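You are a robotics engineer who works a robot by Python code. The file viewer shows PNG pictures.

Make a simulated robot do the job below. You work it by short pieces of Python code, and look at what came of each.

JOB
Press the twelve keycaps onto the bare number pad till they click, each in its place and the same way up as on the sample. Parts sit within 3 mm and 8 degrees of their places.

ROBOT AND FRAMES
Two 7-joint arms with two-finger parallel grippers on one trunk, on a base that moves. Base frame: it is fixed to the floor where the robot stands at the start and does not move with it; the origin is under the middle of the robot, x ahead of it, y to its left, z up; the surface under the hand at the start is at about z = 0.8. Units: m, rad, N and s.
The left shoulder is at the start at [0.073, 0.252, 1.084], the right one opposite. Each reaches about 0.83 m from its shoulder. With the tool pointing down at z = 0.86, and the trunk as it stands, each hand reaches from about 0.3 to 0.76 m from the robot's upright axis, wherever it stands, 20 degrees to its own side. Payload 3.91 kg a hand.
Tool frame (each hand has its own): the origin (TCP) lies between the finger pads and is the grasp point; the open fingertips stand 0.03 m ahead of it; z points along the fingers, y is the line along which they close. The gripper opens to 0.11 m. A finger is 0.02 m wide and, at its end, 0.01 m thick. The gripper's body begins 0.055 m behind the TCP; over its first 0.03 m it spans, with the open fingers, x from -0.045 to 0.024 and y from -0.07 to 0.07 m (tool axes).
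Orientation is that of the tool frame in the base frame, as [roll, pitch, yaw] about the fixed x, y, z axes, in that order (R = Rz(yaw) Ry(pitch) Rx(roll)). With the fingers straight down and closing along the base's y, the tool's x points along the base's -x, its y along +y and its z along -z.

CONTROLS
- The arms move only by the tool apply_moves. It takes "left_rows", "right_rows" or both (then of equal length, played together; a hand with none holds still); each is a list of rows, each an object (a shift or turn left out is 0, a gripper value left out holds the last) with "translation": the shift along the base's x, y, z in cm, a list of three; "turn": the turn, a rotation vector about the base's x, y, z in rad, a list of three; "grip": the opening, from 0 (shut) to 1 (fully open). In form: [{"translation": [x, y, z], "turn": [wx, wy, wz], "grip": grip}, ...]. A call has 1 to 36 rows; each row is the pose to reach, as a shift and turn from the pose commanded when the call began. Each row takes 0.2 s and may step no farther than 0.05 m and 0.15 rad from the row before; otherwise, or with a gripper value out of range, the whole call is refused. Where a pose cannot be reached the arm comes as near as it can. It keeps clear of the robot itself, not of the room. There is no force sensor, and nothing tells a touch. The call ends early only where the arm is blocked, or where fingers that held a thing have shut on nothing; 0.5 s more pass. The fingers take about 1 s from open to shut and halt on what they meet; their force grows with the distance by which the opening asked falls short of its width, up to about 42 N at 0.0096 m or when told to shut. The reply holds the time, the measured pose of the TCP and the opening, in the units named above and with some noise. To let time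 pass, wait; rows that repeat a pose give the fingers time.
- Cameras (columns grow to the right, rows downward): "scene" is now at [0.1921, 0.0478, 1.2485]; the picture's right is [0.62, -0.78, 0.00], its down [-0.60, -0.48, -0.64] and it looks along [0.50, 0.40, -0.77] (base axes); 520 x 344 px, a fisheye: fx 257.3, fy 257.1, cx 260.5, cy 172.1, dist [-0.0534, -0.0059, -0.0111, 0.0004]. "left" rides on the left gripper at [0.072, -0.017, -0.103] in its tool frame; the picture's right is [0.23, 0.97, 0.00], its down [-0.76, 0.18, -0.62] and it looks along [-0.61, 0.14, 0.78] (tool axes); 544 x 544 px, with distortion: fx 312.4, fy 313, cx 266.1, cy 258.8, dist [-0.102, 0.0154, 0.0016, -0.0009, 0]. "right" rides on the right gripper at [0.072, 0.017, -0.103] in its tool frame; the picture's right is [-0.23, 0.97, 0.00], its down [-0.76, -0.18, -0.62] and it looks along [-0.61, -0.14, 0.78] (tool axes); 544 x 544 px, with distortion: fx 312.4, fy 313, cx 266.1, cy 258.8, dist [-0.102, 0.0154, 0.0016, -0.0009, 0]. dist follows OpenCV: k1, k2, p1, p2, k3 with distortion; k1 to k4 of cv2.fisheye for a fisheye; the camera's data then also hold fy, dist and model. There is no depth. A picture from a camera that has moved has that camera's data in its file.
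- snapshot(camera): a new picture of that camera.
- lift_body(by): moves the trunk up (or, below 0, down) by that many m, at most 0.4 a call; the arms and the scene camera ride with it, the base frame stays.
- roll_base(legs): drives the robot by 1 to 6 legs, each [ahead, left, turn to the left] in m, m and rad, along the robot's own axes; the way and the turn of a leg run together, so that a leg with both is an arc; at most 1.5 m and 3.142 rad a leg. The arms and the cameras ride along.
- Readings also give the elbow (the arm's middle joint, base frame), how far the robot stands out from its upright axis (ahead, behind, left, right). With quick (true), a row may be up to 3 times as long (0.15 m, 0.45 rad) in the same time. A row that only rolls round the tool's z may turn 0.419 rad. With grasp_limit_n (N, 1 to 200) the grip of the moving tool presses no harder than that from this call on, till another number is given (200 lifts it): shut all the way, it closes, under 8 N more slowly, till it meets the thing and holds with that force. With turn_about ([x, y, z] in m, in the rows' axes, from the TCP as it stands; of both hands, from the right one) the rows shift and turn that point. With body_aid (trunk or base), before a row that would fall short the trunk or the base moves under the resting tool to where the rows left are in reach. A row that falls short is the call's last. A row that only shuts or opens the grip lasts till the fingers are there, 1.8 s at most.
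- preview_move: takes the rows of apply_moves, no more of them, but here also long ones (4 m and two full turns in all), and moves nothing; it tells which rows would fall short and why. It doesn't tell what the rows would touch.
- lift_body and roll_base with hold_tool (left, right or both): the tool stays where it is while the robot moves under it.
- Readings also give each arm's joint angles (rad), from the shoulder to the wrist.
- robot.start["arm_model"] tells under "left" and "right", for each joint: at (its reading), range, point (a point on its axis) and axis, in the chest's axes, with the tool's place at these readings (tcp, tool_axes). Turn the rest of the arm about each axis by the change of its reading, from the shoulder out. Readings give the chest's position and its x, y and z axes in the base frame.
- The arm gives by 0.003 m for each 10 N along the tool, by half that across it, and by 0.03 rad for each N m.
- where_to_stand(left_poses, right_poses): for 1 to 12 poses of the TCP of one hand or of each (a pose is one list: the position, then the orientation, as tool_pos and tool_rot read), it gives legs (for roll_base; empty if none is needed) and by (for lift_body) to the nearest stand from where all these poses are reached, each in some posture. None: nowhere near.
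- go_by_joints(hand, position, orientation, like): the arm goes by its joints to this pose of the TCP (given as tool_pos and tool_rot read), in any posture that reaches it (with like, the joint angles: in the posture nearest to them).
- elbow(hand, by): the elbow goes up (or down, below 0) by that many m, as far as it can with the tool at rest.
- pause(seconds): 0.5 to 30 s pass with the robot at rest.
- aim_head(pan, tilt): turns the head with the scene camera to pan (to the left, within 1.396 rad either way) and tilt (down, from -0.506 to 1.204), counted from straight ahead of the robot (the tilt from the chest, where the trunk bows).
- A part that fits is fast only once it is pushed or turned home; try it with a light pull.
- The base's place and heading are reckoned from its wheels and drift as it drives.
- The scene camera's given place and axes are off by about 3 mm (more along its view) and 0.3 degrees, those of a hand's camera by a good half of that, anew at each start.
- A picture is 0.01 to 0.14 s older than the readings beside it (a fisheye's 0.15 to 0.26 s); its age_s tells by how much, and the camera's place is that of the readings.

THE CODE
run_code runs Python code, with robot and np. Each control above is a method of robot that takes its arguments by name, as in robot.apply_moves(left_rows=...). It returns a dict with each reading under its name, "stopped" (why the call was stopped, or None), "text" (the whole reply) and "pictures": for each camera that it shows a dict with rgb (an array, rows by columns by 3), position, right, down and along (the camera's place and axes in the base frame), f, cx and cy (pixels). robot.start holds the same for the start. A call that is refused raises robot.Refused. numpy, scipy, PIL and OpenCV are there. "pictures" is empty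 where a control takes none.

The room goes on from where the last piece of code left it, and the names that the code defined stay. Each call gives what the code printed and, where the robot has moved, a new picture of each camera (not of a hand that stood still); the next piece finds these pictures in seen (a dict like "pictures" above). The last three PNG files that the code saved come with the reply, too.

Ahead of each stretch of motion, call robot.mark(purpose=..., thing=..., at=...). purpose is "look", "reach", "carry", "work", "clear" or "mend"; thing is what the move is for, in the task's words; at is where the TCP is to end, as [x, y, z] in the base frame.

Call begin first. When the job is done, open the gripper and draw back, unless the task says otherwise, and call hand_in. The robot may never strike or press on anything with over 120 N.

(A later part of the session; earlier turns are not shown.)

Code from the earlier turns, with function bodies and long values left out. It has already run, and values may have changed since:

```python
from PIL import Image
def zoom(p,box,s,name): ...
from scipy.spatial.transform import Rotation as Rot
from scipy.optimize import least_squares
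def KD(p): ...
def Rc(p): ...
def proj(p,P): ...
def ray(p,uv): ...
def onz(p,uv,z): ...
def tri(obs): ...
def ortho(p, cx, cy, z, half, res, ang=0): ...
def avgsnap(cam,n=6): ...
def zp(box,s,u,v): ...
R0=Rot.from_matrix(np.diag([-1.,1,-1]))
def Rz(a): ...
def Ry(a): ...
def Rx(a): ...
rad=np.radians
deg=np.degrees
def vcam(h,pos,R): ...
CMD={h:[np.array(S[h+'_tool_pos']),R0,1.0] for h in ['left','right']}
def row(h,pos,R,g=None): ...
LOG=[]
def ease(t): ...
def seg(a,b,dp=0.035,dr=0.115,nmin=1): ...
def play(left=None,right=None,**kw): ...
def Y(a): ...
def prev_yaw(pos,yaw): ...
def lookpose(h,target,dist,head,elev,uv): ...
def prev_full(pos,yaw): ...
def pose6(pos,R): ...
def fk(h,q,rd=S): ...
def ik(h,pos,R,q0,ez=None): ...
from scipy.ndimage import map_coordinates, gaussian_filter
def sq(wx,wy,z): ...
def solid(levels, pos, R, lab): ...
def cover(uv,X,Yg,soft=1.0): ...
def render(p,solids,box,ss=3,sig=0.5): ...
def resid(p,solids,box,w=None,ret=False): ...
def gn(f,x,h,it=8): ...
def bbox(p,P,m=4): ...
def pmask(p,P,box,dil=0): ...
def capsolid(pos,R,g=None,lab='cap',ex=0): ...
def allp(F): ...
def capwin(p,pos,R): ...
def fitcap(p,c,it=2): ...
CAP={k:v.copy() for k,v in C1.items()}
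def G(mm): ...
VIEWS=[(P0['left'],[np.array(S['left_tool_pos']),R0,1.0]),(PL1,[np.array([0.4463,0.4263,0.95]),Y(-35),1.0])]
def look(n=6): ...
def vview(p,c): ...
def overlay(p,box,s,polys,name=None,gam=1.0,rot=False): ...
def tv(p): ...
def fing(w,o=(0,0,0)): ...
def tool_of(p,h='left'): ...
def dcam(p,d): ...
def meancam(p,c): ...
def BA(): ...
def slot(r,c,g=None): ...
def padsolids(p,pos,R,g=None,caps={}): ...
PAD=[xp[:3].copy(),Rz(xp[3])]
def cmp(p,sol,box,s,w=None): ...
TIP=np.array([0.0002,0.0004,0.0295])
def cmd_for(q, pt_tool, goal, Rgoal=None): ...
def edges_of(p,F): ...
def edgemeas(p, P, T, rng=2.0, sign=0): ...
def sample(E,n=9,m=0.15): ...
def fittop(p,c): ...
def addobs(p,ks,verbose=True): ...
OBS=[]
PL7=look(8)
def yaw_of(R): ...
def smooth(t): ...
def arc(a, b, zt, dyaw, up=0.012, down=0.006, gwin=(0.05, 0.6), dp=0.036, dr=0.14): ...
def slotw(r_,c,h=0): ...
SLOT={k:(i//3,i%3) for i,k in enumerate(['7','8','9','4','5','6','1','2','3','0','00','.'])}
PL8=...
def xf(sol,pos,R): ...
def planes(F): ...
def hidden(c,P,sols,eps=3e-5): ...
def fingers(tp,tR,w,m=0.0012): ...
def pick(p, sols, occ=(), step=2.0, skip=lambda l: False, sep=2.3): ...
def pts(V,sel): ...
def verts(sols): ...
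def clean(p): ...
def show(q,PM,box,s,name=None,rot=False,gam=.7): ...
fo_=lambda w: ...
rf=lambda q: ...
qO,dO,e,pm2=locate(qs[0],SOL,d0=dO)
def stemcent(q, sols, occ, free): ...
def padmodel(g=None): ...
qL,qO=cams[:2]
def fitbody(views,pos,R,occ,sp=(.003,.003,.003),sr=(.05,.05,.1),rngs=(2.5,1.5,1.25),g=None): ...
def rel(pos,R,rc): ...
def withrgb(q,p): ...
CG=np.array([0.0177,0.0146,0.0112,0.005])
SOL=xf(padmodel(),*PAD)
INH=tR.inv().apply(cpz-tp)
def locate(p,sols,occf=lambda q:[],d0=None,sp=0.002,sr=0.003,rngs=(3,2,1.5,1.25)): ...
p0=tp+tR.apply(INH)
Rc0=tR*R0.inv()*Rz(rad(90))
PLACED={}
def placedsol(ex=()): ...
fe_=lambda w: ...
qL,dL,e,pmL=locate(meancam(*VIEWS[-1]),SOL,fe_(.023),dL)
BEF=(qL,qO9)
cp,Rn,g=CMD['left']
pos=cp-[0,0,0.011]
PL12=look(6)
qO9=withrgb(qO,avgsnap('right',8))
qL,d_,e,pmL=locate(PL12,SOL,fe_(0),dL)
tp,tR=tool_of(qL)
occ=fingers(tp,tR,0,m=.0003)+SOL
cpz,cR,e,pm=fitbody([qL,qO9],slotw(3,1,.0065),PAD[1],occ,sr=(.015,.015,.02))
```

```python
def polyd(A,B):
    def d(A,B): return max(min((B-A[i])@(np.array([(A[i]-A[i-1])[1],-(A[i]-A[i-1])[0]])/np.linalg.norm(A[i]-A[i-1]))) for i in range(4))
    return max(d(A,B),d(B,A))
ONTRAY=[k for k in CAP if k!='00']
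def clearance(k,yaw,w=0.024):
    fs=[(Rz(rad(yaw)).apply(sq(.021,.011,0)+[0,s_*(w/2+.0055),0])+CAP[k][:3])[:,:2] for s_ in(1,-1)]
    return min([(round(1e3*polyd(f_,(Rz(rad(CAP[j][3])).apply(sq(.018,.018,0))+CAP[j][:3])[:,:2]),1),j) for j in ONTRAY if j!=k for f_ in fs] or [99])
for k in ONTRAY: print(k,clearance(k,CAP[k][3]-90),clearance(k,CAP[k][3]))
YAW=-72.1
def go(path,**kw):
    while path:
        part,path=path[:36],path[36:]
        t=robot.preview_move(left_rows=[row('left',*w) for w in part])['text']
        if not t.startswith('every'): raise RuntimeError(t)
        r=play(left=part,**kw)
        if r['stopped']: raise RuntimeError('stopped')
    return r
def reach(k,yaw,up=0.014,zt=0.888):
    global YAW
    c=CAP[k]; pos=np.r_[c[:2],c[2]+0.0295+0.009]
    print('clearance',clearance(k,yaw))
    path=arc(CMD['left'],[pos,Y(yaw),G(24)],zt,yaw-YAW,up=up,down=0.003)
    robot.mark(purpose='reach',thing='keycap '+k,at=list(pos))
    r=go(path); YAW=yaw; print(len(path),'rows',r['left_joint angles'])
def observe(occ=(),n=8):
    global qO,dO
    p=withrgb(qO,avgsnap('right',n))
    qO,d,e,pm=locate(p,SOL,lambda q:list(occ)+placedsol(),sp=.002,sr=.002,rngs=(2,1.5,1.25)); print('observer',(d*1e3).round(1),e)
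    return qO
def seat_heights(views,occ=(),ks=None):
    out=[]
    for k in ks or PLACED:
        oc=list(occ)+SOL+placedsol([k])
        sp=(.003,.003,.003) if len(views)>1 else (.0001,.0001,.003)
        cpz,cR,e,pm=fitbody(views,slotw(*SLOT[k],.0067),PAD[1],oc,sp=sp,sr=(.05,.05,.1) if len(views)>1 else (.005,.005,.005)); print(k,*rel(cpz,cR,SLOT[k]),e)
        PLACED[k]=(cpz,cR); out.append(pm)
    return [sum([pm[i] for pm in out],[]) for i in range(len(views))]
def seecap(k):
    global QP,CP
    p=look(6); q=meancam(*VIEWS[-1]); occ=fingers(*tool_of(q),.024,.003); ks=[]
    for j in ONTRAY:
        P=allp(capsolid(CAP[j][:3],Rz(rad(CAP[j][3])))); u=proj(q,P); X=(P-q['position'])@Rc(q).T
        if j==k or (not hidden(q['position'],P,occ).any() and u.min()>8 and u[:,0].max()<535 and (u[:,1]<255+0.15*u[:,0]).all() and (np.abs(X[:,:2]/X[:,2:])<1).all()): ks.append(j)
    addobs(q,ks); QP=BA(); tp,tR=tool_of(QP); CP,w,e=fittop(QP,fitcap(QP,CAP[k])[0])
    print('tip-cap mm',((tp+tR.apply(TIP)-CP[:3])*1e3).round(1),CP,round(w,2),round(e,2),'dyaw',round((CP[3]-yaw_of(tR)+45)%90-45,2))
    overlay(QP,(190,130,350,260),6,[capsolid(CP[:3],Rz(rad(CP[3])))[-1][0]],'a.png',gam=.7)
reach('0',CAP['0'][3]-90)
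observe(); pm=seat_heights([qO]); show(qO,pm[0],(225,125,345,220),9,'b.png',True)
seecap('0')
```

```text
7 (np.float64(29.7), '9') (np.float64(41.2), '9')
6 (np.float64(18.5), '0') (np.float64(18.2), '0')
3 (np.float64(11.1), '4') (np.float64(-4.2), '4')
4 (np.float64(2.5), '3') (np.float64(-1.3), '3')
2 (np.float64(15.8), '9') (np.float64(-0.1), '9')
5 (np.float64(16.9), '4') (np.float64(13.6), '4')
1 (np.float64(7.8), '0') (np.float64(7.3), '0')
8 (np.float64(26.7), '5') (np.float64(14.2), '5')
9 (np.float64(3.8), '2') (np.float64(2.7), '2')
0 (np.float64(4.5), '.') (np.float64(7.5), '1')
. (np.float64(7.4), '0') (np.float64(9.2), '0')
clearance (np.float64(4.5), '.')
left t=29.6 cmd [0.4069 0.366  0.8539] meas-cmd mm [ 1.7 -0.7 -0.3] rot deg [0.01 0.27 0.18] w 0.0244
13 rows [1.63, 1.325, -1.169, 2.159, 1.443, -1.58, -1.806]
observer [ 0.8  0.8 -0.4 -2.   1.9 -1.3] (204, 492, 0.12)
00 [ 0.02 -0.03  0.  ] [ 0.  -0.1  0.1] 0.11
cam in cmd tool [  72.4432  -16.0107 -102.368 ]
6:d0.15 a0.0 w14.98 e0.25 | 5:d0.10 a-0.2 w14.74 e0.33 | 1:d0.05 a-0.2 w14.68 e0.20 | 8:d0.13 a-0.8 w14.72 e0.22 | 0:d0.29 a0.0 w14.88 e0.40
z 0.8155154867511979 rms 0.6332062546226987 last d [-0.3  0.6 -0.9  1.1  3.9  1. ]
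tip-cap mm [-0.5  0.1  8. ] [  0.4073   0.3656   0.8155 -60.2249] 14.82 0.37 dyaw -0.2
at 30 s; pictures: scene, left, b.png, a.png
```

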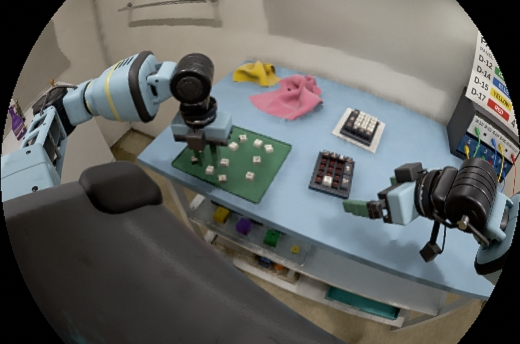

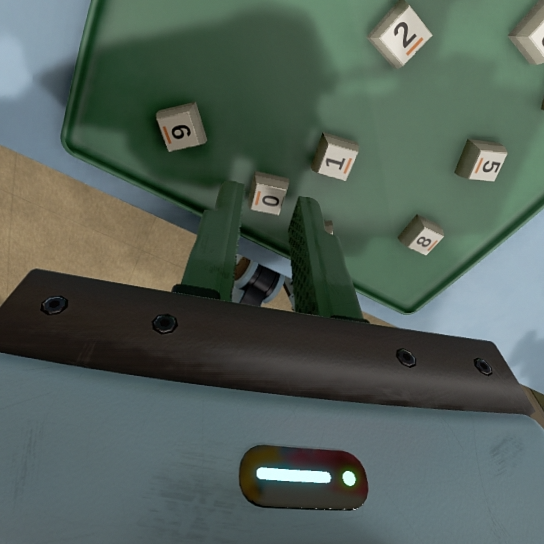

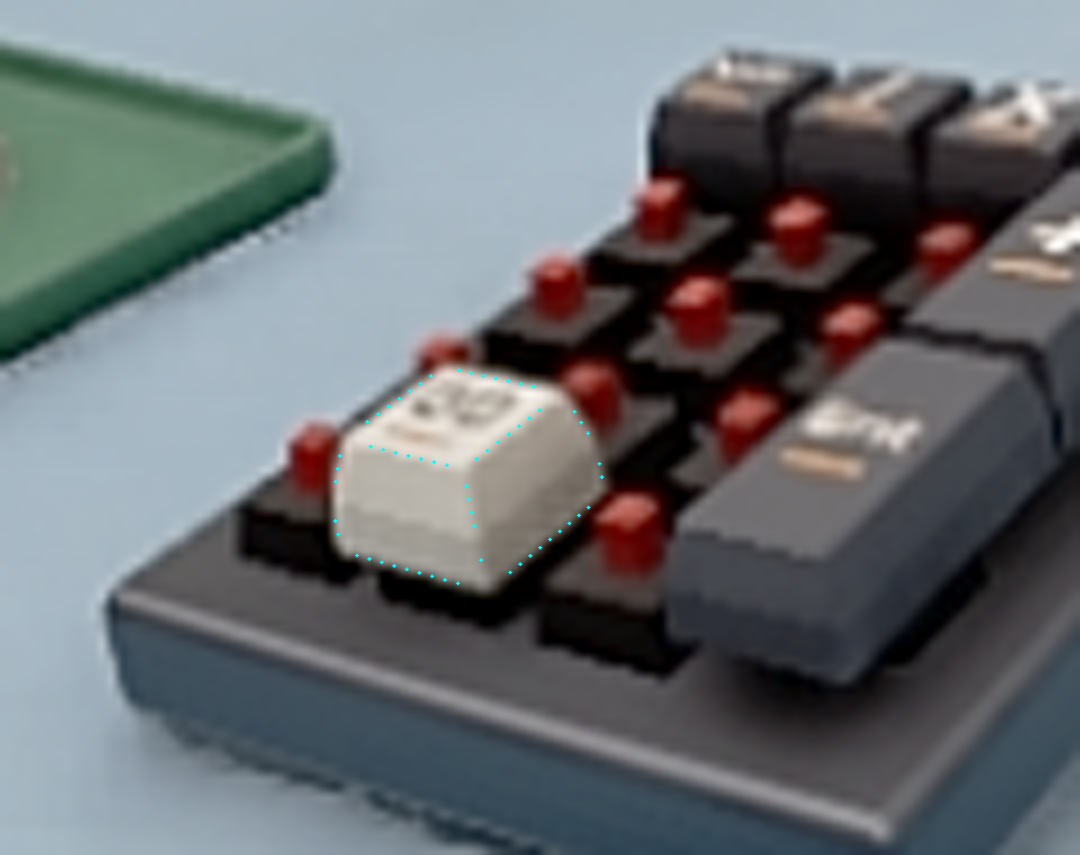

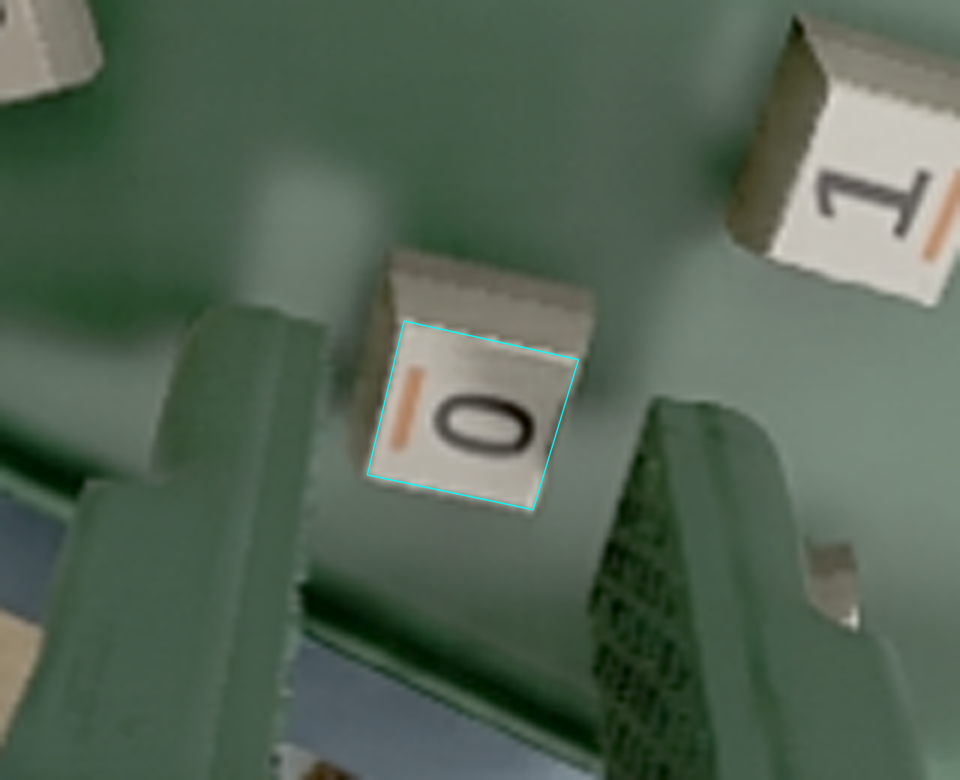

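```python
OFF=np.array([-0.0001,0.0015,0.0017])
def grasp(k,depth=0.0083,force=4):
    global INH,WID,INR
    tp,tR=tool_of(QP); dy=(CP[3]-yaw_of(tR)+45)%90-45
    pos,Rn=cmd_for(QP,TIP,CP[:3]-[0,0,depth],Rz(rad(dy))*tR if abs(dy)>0.7 else None)
    robot.mark(purpose='reach',thing='keycap '+k,at=list(pos))
    cp,cR,g=CMD['left']
    path=[[np.r_[pos[:2],cp[2]+(pos[2]-cp[2])*s_],Rn,g] for s_ in(.35,.75,.95,1)]
    play(left=path)
    r=play(left=[[pos,Rn,G(14)]],grasp_limit_n=force); WID=r['left_gripper_width']
    INH=TIP-[0,0,depth-.0005]; ONTRAY.remove(k)
    return WID
def carry(k,yaw,h=0.012):
    global YAW
    Rp=Y(yaw); pos=slotw(*SLOT[k],0.006+h)-Rp.apply(INH)+OFF
    path=arc(CMD['left'],[pos,Rp,CMD['left'][2]],0.892,yaw-YAW,up=0.018,down=0.006)
    robot.mark(purpose='carry',thing='keycap '+k,at=list(pos))
    r=go(path); YAW=yaw; print(len(path),'rows',r['left_joint angles'])
    return r
def boxaround(q,P,hw,hh):
    u=proj(q,P).round().astype(int); return (max(0,u[0]-hw),max(0,u[1]-hh),u[0]+hw,u[1]+hh)
def held(k,d0=None):
    global qL,dL,INH,HP,HR
    w=LOG[-1][2]['left_gripper_width']; look(8)
    qL,dL,e,pmL=locate(meancam(*VIEWS[-1]),SOL,lambda q:fo_(w)(q)+placedsol(),np.r_[-OFF*.8,0,0,0] if d0 is None else d0,rngs=(4,3,2,1.5,1.25)); print('left',(dL*1e3).round(1),e)
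    tp,tR=tool_of(qL); observe(fo_(w)(qL))
    occ=fingers(tp,tR,w,m=.0003)+SOL+placedsol(); p0=tp+tR.apply(INH); Rc0=tR*R0.inv()*Rz(rad(17.9-YAW)); print('predicted',*rel(p0,Rc0,SLOT[k]))
    HP,HR,e,pm=fitbody([qL,qO],p0,Rc0,occ,sp=(.001,.001,.001),sr=(.03,.03,.03)); INH=tR.inv().apply(HP-tp)
    print('cap',*rel(HP,HR,SLOT[k]),e,'in tool',(INH*1e3).round(2),'mouth',rel(HP+HR.apply([0,0,-.011]),HR,SLOT[k])[0])
    show(qL,[pmL]+pm[0],(170,110,380,290),5,'a.png'); show(qO,pm[1],boxaround(qO,HP-[0,0,.008],50,42),9,'b.png',True)
if grasp('0')>0.0171:
    carry('0',-72.1); held('0')
```

```text
left t=30.5 cmd [0.4074 0.3659 0.8376] meas-cmd mm [-0.6  0.3 -2.3] rot deg [0.01 0.27 0.24] w 0.0244
left t=31.9 cmd [0.4074 0.3659 0.8376] meas-cmd mm [-0.  -0.6 -1.4] rot deg [ 0.05  0.09 -0.04] w 0.0174
left t=33.1 cmd [0.5284 0.1556 0.8688] meas-cmd mm [-96.3 166.   16. ] rot deg [  0.25   0.54 -61.72] w 0.0133
STOPPED stopped in row 5 (left hand): the held thing left the tool; the commanded pose is now the measured one time_s: 33.1
left_tool_pos: [0.4321, 0.3216, 0.8848]
left_tool_rot: [-3.132, -0.002, 0.806]
left_gripper_width: 0.0133
left_joint angles: [1.758, 1.161, -1.183, 2.119, 1.484, -1.703, -1.41]
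left_elbow: [0.2277, 0.5451, 1.0372]
right_tool_pos: [0.4964, 0.0251, 0.9206]
right_tool_rot: [3.138, 0.688, -2.043]
right_gripper_width: 0.1101
right_joint angles: [1.991, 0.496, -1.484, 1.963, -1.922, 1.0, -2.712]
right_elbow: [0.3786, -0.3857, 1.0499]
left joints allow a turn about the tool's z of: [1.571, -4.363]
trunk travel left (down, up): [-0.347, 0.167]
robot x, y, heading: [-0.0028, 0.0047, -0.001]
stands out: [0.567, 0.307, 0.619, 0.446]
chest position: [0.0577, 0.0005, 1.0948]
chest axes: [[0.8577, 0.0002, -0.5141], [0.0, 1.0, 0.0003], [0.5141, -0.0002, 0.8577]]
head pan, tilt: [0.675, 0.883]
stopped in row 5 (left hand): the held thing left the tool; the commanded pose is now the measured one
Traceback (most recent call last):
  File "code29", line 33, in <module>
    carry('0',-72.1); held('0')
    ~~~~~^^^^^^^^^^^
  File "code29", line 19, in carry
    r=go(path); YAW=yaw; print(len(path),'rows',r['left_joint angles'])
  File "code28", line 17, in go
    if r['stopped']: raise RuntimeError('stopped')
                     ^^^^^^^^^^^^^^^^^^^^^^^^^^^^^
RuntimeError: stopped
at 33 s; pictures: scene, left
```

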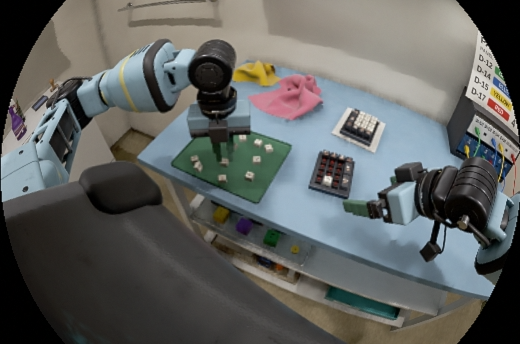

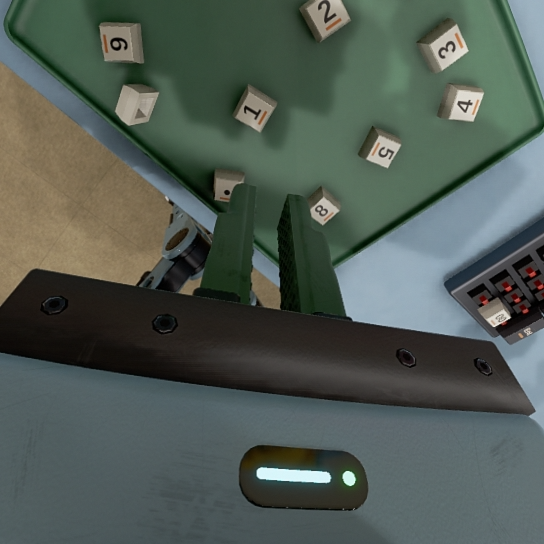

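```python
r=LOG[-1][2]; PF=avgsnap('left',12); tp,tR=tool_of(PF); print(tp,yaw_of(tR),fk('left',r['left_joint angles'],r)[0],yaw_of(fk('left',r['left_joint angles'],r)[1]))
Rm=Rot.from_matrix([tR.as_matrix(),Rot.from_euler('xyz',r['left_tool_rot']).as_matrix()]).mean()
CMD['left']=[(tp+np.array(r['left_tool_pos']))/2,Rm,G(14)]; YAW=yaw_of(Rm); print(CMD['left'][0],YAW,deg((Rm*Y(YAW).inv()).as_rotvec()))
VIEWS.append((PF,list(CMD['left'])))
addobs(meancam(*VIEWS[-1]),['6','1','3','4','5']); QF=BA()
overlay(QF,(85,15,185,135),9,[],'a.png')
observe(); overlay(qO,(420,130,520,210),10,[],'b.png',rot=True)
Image.fromarray(ortho(QF,0.42,0.38,0.81,0.07,0.00014)).save('c.png')
```

```text
[0.4334 0.3222 0.8847] -133.98373840001966 [0.4336 0.3223 0.8862] -133.81457250612738
[0.4328 0.3219 0.8848] -133.9007436271855 [ 0.4338  0.305  -0.0012]
6:d0.68 a0.8 w14.77 e0.32 | 1:d0.44 a-0.1 w15.08 e0.24 | 3:d0.01 a-0.1 w14.57 e0.13 | 4:d0.11 a-0.1 w14.94 e0.22 | 5:d0.04 a-1.0 w14.67 e0.17
z 0.8152317010991604 rms 0.672413649253249 last d [-1.5 -0.1 -0.6 -1.9 -0.4  2.5]
observer [ 0.2 -0.2  0.3 -1.1  0.8 -0.7] (206, 492, 0.13)
at 33 s; pictures: a.png, b.png, c.png
```

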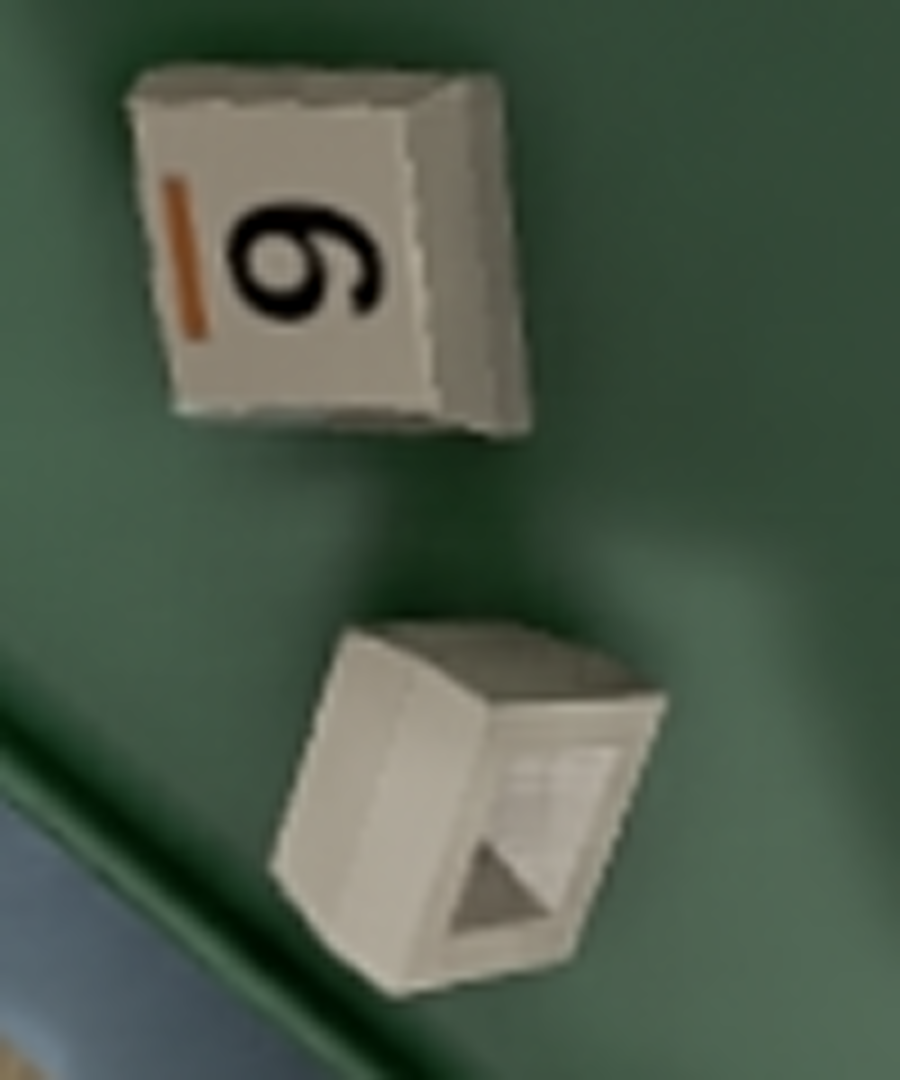

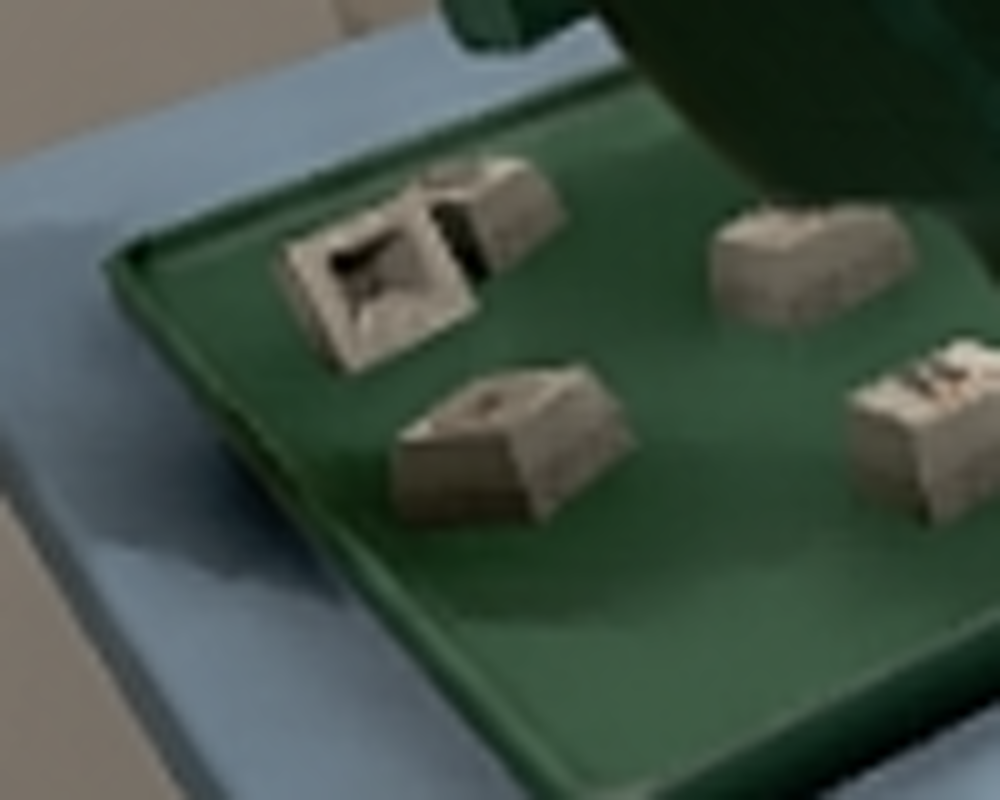

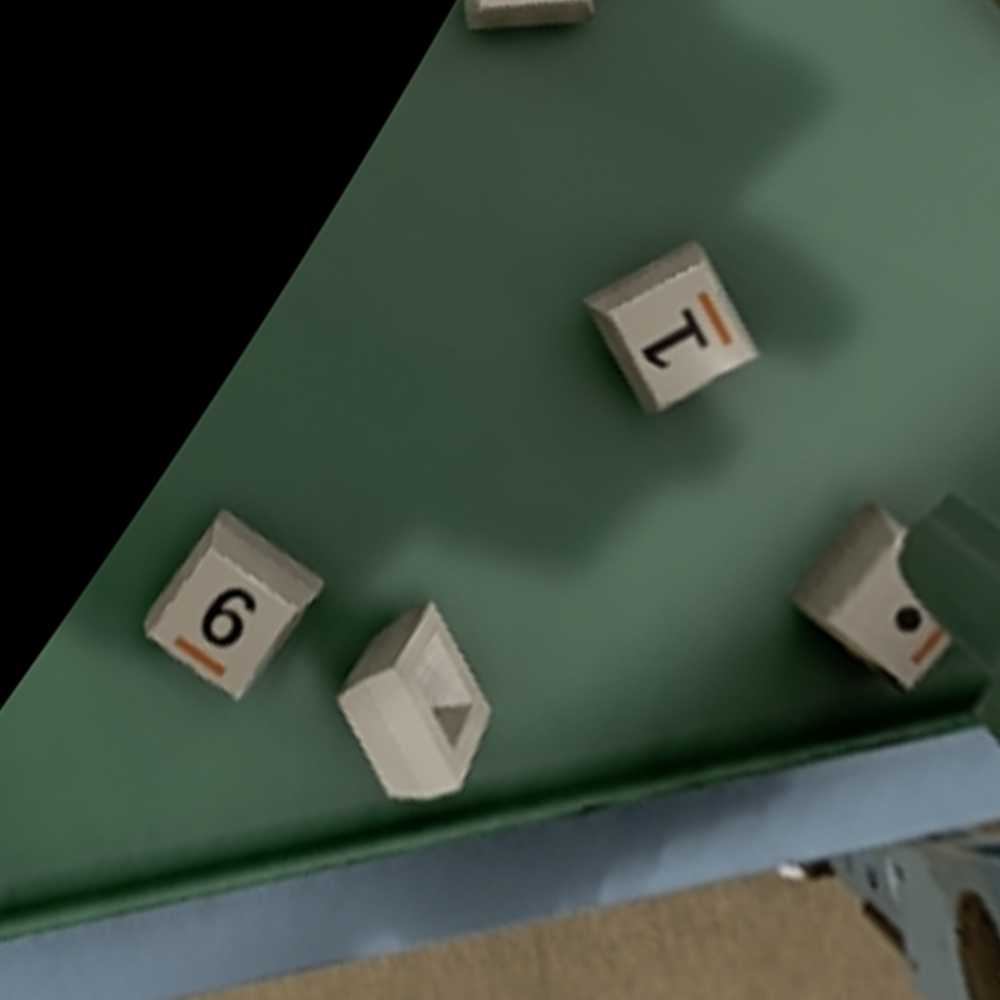

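```python
bz=(85,15)
# cap axes: z to its top, x its side that now points up
man={( 1, 1,0):None}
a0=rad(118); zc=np.array([np.cos(a0)*np.cos(rad(15)),np.sin(a0)*np.cos(rad(15)),-np.sin(rad(15))]); yc=np.cross(zc,[0,0,1]); yc/=np.linalg.norm(yc); xc=np.cross(yc,zc)
RF=Rot.from_matrix(np.c_[xc,yc,zc]); print(xc,yc,zc)
cor=[((1,1,2),(349,628)),((1,-1,2),(268,868)),((1,1,1),(420,660)),((1,-1,1),(325,935)),((1,1,0),(487,703)),((1,-1,0),(393,1000)),((-1,1,0),(669,697)),((-1,-1,0),(574,958))]
def cpt(sx,sy,l,g): 
    w=g[1] if l==2 else g[0]; return np.array([sx*w/2,sy*w/2,[-g[2],-g[2]+g[3],0][l]])
def f(x):
    R=Rot.from_rotvec(x[3:6])*RF; g=np.r_[0.0178,x[6:9]]
    P=R.apply([cpt(*c,g) for c,u in cor])+x[:3]; low=(R.apply([cpt(-1,s_,l,g) for s_ in(1,-1) for l in(1,2)])+x[:3])[:,2]
    return np.r_[(proj(QF,P)-np.array([zp(bz,9,*u) for c,u in cor])).ravel(),(low-(CAP['6'][2]-g[2]))*3000]
s=least_squares(f,np.r_[.39,.395,.811,0,0,0,CG[1:]],x_scale=[1e-3]*3+[.05]*3+[1e-3]*3); print(s.x[:3],s.x[6:]*1e3,s.fun.round(2))
FP=s.x[:3]; FR=Rot.from_rotvec(s.x[3:6])*RF; print(FR.as_matrix())
gF=np.r_[.0178,s.x[6:]]
overlay(QF,(85,15,185,135),9,[P for P,l in capsolid(FP,FR,gF)]+[P for P,l in capsolid(CAP['6'][:3],Rz(rad(CAP['6'][3])),gF)],'a.png')
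# brightness across the upper side
im=QF['rgb'].astype(float).mean(2)
zs=np.arange(-13,2.1,.5)*1e-3; prof=[]
for z in zs:
    w=np.interp(z,[-gF[2]+gF[3],0],[gF[0],gF[1]]); P=FR.apply([[w/2,y,z] for y in np.linspace(-.006,.006,25)])+FP; u=proj(QF,P)
    prof.append(map_coordinates(im,[u[:,1],u[:,0]],order=1).mean())
print([(round(z*1e3,1),round(v)) for z,v in zip(zs.tolist(),prof)])
# the hover view of 0 again
p_,o_=OBS[-2]; print({k:v[0] for k,v in o_.items()})
zoom(p_,(140,0,544,270),3,'b.png')
for k in ONTRAY:
    try: print(k,fittop(QF,fitcap(QF,CAP[k])[0])[0]-CAP[k])
    except Exception as ex: print(k,'-')
```

```text
[-0.1215  0.2285  0.9659] [ 0.8829  0.4695 -0.    ] [-0.4535  0.8529 -0.2588]
[0.3907 0.3965 0.8116] [14.7172 10.5915  5.1082] [-0.17 -0.03  0.52 -0.17 -0.32 -0.51 -0.25  1.07  0.5   0.33  0.02 -0.75  0.08 -0.06 -0.41  0.13  0.26 -0.12  0.1  -0.25]
[[-0.1405  0.8809 -0.4521]
 [ 0.2551  0.4734  0.8431]
 [ 0.9567  0.0031 -0.2912]]
[(-13.0, 122), (-12.5, 135), (-12.0, 150), (-11.5, 151), (-11.0, 152), (-10.5, 160), (-10.0, 164), (-9.5, 164), (-9.0, 164), (-8.5, 164), (-8.0, 164), (-7.5, 163), (-7.0, 163), (-6.5, 162), (-6.0, 161), (-5.5, 156), (-5.0, 154), (-4.5, 153), (-4.0, 153), (-3.5, 152), (-3.0, 152), (-2.5, 151), (-2.0, 151), (-1.5, 151), (-1.0, 152), (-0.5, 153), (0.0, 130), (0.5, 74), (1.0, 61), (1.5, 64), (2.0, 66)]
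{'6': array([177.9361, 131.8093]), '5': array([487.6336, 165.8249]), '1': array([337.3071, 162.2875]), '8': array([425.5013, 241.407 ]), '0': array([267.9217, 199.2127])}
7 -
6 [0.     0.0001 0.     0.964 ]
3 [-0.    -0.     0.     0.062]
4 [0.     0.     0.     0.0497]
2 [-0.0001 -0.0005  0.      0.3639]
5 [ 0.      0.      0.     -0.8263]
1 [-0.0001 -0.0002  0.     -0.007 ]
8 [-0.0001  0.0001  0.     -0.2242]
numpy/_core/_methods.py:222: RuntimeWarning: Degrees of freedom <= 0 for slice
  ret = _var(a, axis=axis, dtype=dtype, out=out, ddof=ddof,
numpy/_core/_methods.py:180: RuntimeWarning: invalid value encountered in divide
  arrmean = um.true_divide(arrmean, div, out=arrmean,
numpy/_core/_methods.py:214: RuntimeWarning: invalid value encountered in scalar divide
  ret = ret.dtype.type(ret / rcount)
code9:49: RuntimeWarning: divide by zero encountered in scalar divide
  d=-np.linalg.lstsq(J*w[:,None],r*w,rcond=None)[0]; d=d*min(1,6/np.abs(d).max())
numpy/_core/fromnumeric.py:3860: RuntimeWarning: Mean of empty slice.
  return _methods._mean(a, axis=axis, dtype=dtype,
numpy/_core/_methods.py:144: RuntimeWarning: invalid value encountered in scalar divide
  ret = ret.dtype.type(ret / rcount)
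9 [0. 0. 0. 0.]
. [-0.0004  0.0002  0.      3.8337]
at 33 s; pictures: a.png, b.png
```

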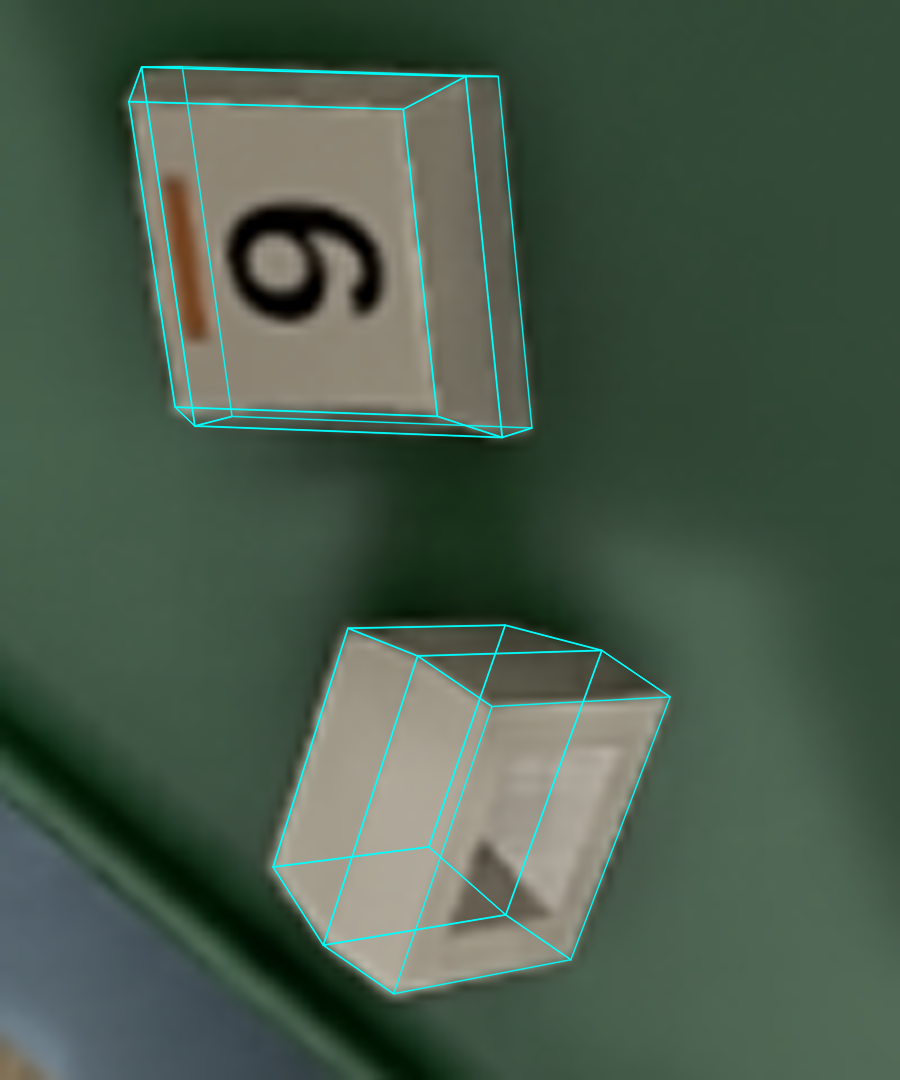

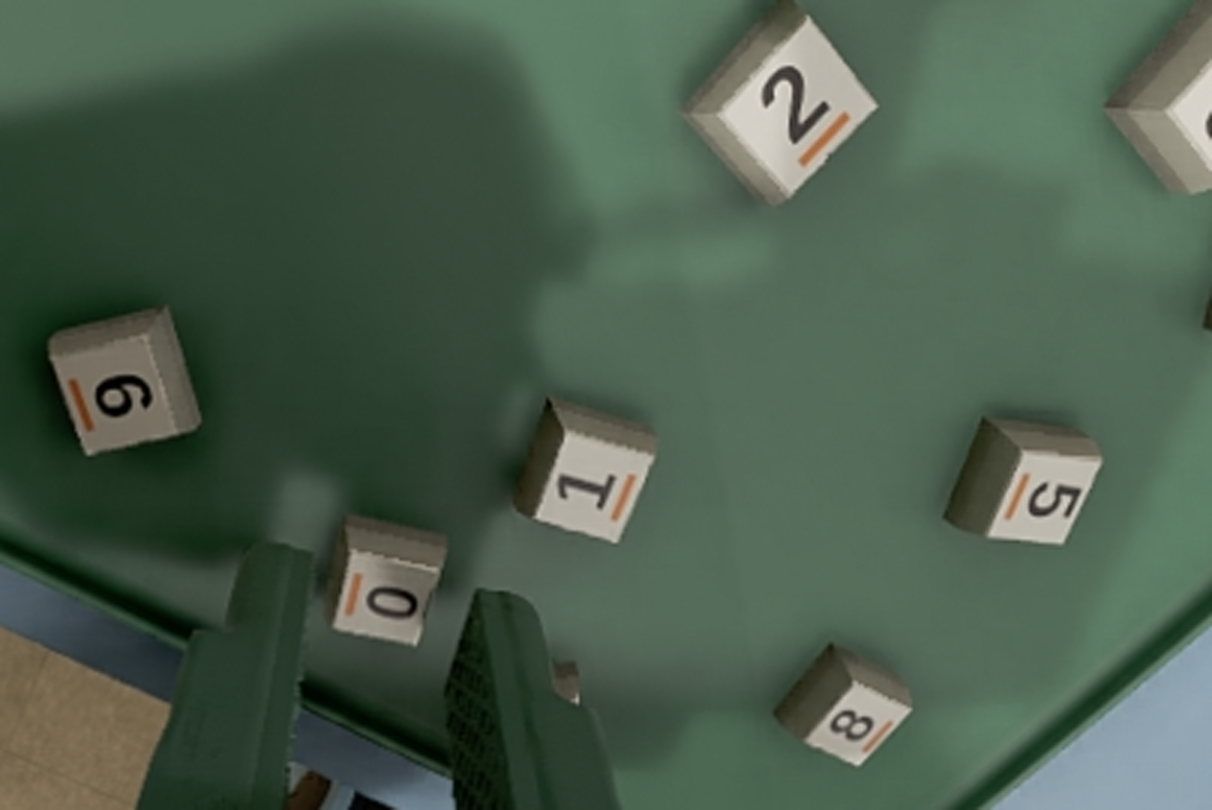

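```python
CG=np.array([0.0177,0.0146,0.011,0.0053])
reach('6',CAP['6'][3]-90+0.2,up=0,zt=0.875)
seecap('6')
print(deg((tool_of(QP)[1]*Y(YAW).inv()).as_rotvec()))
```

```text
clearance (np.float64(39.4), '1')
left t=34.9 cmd [0.4048 0.4177 0.8537] meas-cmd mm [-1.1 -0.3 -1. ] rot deg [-0.16  0.07 -0.45] w 0.0243
7 rows [1.625, 1.443, -1.18, 2.098, 1.475, -1.524, -1.546]
cam in cmd tool [  72.7412  -16.4121 -103.0683]
6:d0.06 a0.7 w14.55 e0.23 | 2:d0.07 a0.1 w14.67 e0.19 | 5:d0.22 a-0.8 w14.97 e0.22
z 0.8152484333594764 rms 0.6721116828346101 last d [-1.  -0.  -0.7 -1.3  2.6 -2.5]
tip-cap mm [-1.2 -0.   8.6] [  0.4049   0.4178   0.8152 -34.9084] 14.5 0.23 dyaw 0.71
[-0.1092  0.2967 -0.3288]
at 35 s; pictures: scene, left, a.png
```

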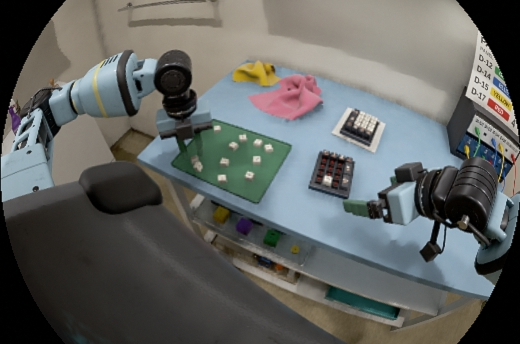

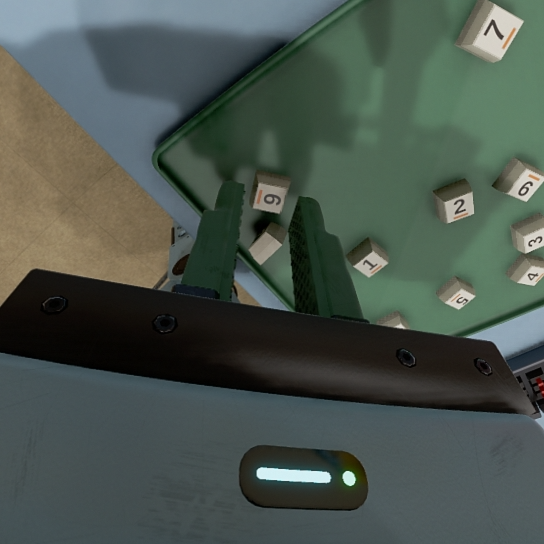

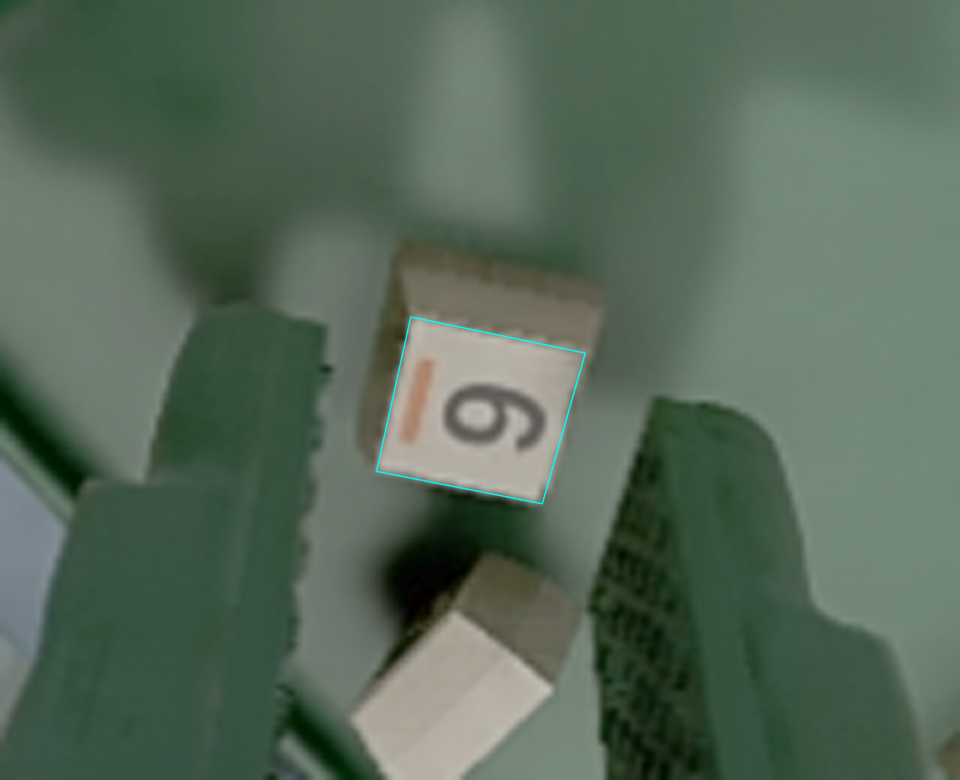

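```python
def inhand(p,depth):
    q=tv(p); c=np.array([-0.0002,0.0004,-0.0295+depth,90.]); c,e=fitcap(q,c,1); c,w,e=fittop(q,c); print('in hand',(c[:2]*1e3).round(2),round(c[3],1),round(w,2),round(e,2),proj(q,c[:3]).round(2))
    return overlay(p,(225,170,315,245),6,[],gam=.6)
grasp('6',0.0100,6)
Pa=look(6); a=inhand(Pa,.01)
addobs(meancam(*VIEWS[-1]),['2','5','1','7']); q=BA(); tp,tR=tool_of(q); print('tip-cap',(tp+tR.apply(TIP)-CAP['6'][:3])*1e3)
cp,Rn,g=CMD['left']
robot.mark(purpose='carry',thing='keycap 6',at=list(cp+[0,0,.005]))
r=play(left=[[cp+[0,0,z],Rn,g] for z in(.0005,.0015,.003,.005)])
Pb=look(6); b=inhand(Pb,.01)
c_=inhand(PL7,.0083); d_=inhand(PL8,.0083)
Image.fromarray(np.vstack([np.hstack([a,b]),np.hstack([c_,d_])])).save('a.png')
```

```text
left t=35.8 cmd [0.4059 0.4178 0.8351] meas-cmd mm [0.3 0.4 0.1] rot deg [-0.04  0.14  0.04] w 0.0243
left t=37.2 cmd [0.4059 0.4178 0.8351] meas-cmd mm [0.4 0.2 0.2] rot deg [-0.08  0.09  0.04] w 0.0176
cam in cmd tool [  73.2595  -17.2782 -102.7071]
in hand [0.34 0.29] 90.2 14.28 0.16 [266.7  219.47]
2:d0.07 a0.0 w14.59 e0.17 | 5:d0.10 a0.1 w15.06 e0.24 | 1:d0.14 a-0.5 w14.79 e0.22 | 7:d0.22 a0.1 w15.15 e0.18
z 0.8152462131066918 rms 0.6543636600242339 last d [-0.3 -0.1 -0.3  0.5  1.2 -1.5]
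tip-cap [ 0.8435  0.5188 -9.9349]
left t=38.5 cmd [0.4059 0.4178 0.8401] meas-cmd mm [-1.1 -0.6 -1. ] rot deg [-0.08  0.09  0.04] w 0.0173
cam in cmd tool [  72.2403  -16.8186 -101.3071]
in hand [-1.71 -0.25] 89.6 13.93 0.25 [266.58 215.43]
in hand [0.48 0.38] 90.2 14.43 0.18 [266.8  217.84]
in hand [-0.44  0.12] 90.7 14.1 0.14 [266.73 216.04]
at 38 s; pictures: scene, left, a.png
```

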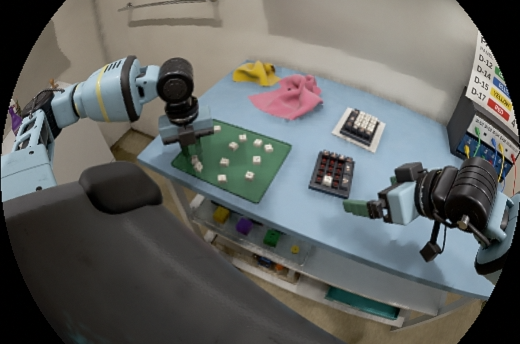

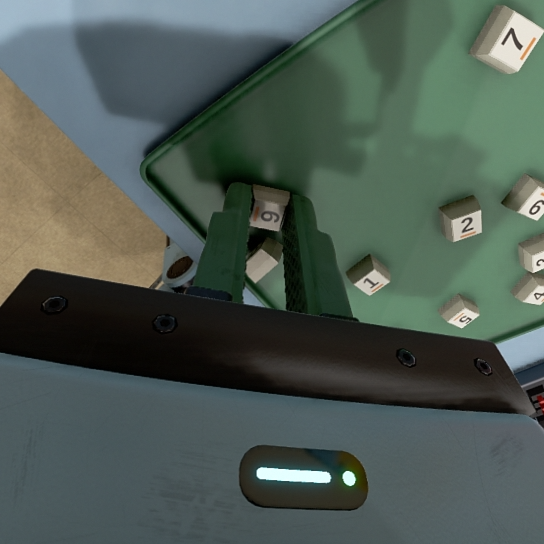

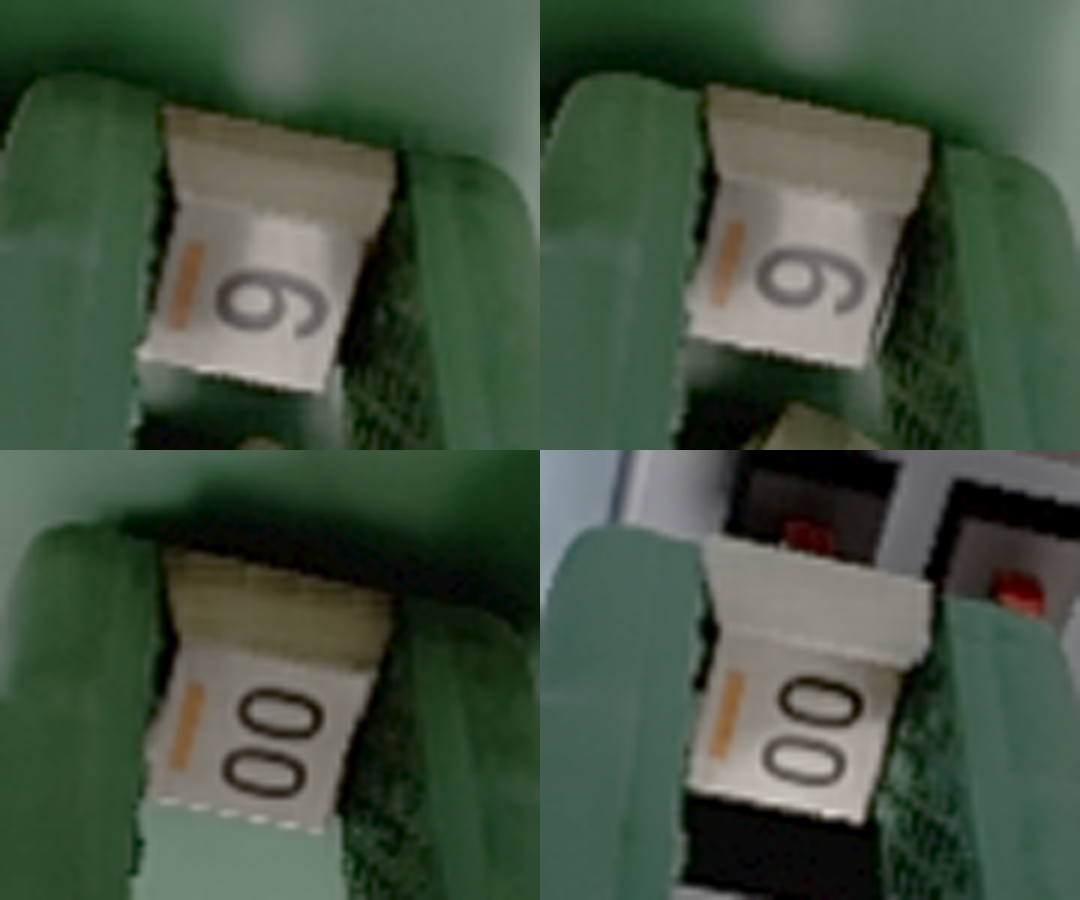

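```python
addobs(meancam(*VIEWS[-1]),['2','5','1','7']); q=BA(); tp,tR=tool_of(q); print('tip-cap',(tp+tR.apply(TIP)-CAP['6'][:3])*1e3)
print('if still on the tray it would be at',proj(q,CAP['6'][:3]))
o=OBS.pop(); qa_=BA(); OBS.append(o); print('before the lift',proj(qa_,CAP['6'][:3]))
Pc=avgsnap('left',6); inhand(Pc,.01)
for i in range(3): inhand(robot.snapshot(camera='left')['pictures']['left'],.01)
# shape of the skirt from the fallen cap in the hover view
ims=[overlay(p_,boxaround(p_,FP+FR.apply([0,0,-.005]),30,30),9,[P for P,l in capsolid(FP,FR,gF)][:0],gam=.7) for p_ in(QP,QF)]
Image.fromarray(np.hstack(ims)).save('a.png')
overlay(BEF[1],(270,125,320,175),20,[],'b.png',rot=True,gam=.7)
```

```text
2:d0.08 a0.1 w14.41 e0.28 | 5:d0.23 a0.4 w14.83 e0.23 | 1:d0.08 a-0.1 w14.60 e0.19 | 7:d0.28 a-0.2 w15.09 e0.08
z 0.8151602265618684 rms 0.6395344862127041 last d [-0.3  0.4  0.5 -0.2  1.2 -0.3]
tip-cap [ 0.8782  0.3512 -4.9837]
if still on the tray it would be at [265.6744 214.1776]
z 0.8152462131262724 rms 0.6543636603533401 last d [-0.3 -0.1 -0.3  0.5  1.2 -1.5]
before the lift [265.8224 219.9826]
in hand [-1.71 -0.25] 89.5 13.93 0.26 [266.57 215.43]
in hand [-1.72 -0.25] 89.5 13.94 0.26 [266.57 215.42]
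in hand [-1.71 -0.25] 89.5 13.93 0.26 [266.58 215.44]
in hand [-1.71 -0.25] 89.4 13.93 0.27 [266.57 215.43]
at 38 s; pictures: a.png, b.png
```

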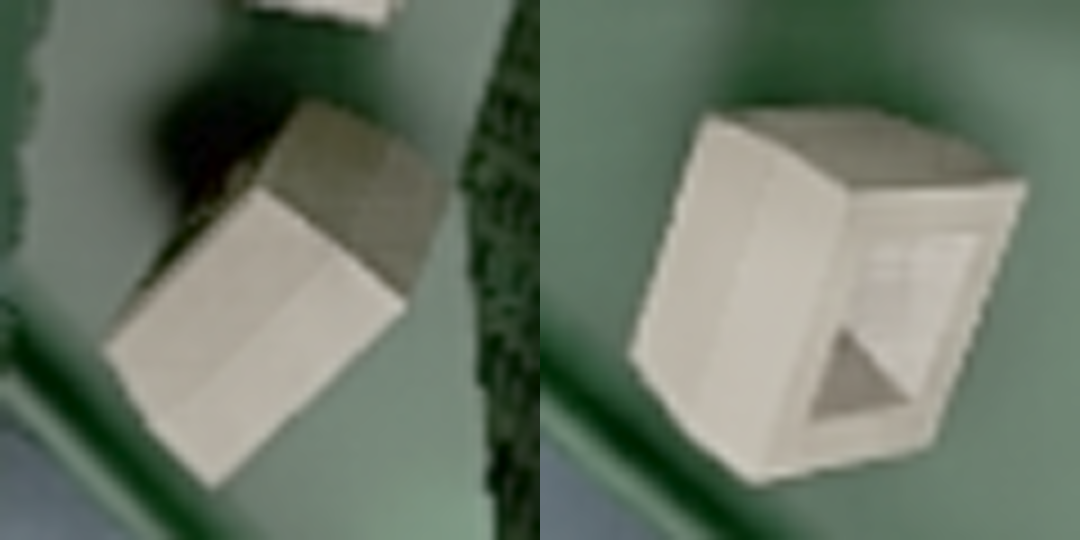

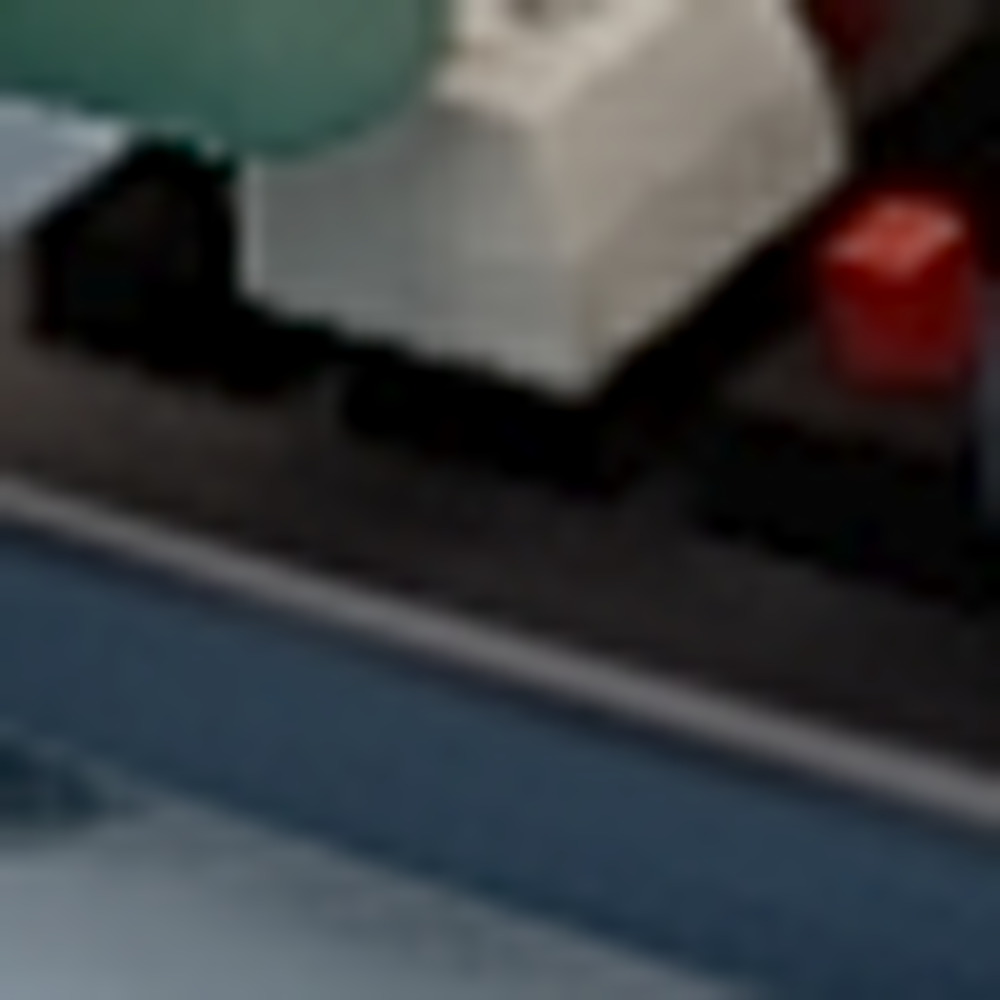

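```python
robot.mark(purpose='mend',thing='keycap 6',at=list(cp))
r=play(left=[[cp+[0,0,z],Rn,g] for z in(.003,.001,0)])
a=inhand(look(4),.01)
r=play(left=[[cp,Rn,G(8)]],grasp_limit_n=28)
b=inhand(look(4),.01)
ims=[a,b]
if not r['stopped'] and r['left_gripper_width']>0.0145:
    r=play(left=[[cp+[0,0,z],Rn,G(8)] for z in(.0005,.0015,.003)])
    ims.append(inhand(look(4),.01))
Image.fromarray(np.hstack(ims)).save('a.png')
```

```text
left t=39.5 cmd [0.4059 0.4178 0.8351] meas-cmd mm [-0.5 -0.2  0.2] rot deg [-0.08  0.09  0.04] w 0.0174
cam in cmd tool [  72.9501  -17.5508 -103.6071]
in hand [-0.2   0.16] 89.9 14.19 0.23 [266.68 218.42]
left t=40.0 cmd [0.4059 0.4178 0.8351] meas-cmd mm [-0.5 -0.2  0.1] rot deg [-0.04  0.14  0.04] w 0.017
cam in cmd tool [  72.8678  -17.494  -103.5071]
in hand [-0.05  0.24] 90.9 14.14 0.15 [266.79 218.72]
left t=40.9 cmd [0.4059 0.4178 0.8381] meas-cmd mm [-1.1  1.1 -0.5] rot deg [-0.08  0.09  0.04] w 0.017
cam in cmd tool [  72.9813  -17.3294 -101.4071]
in hand [-0.06  0.25] 91.2 14.15 0.17 [266.82 218.72]
at 41 s; pictures: scene, a.png
```

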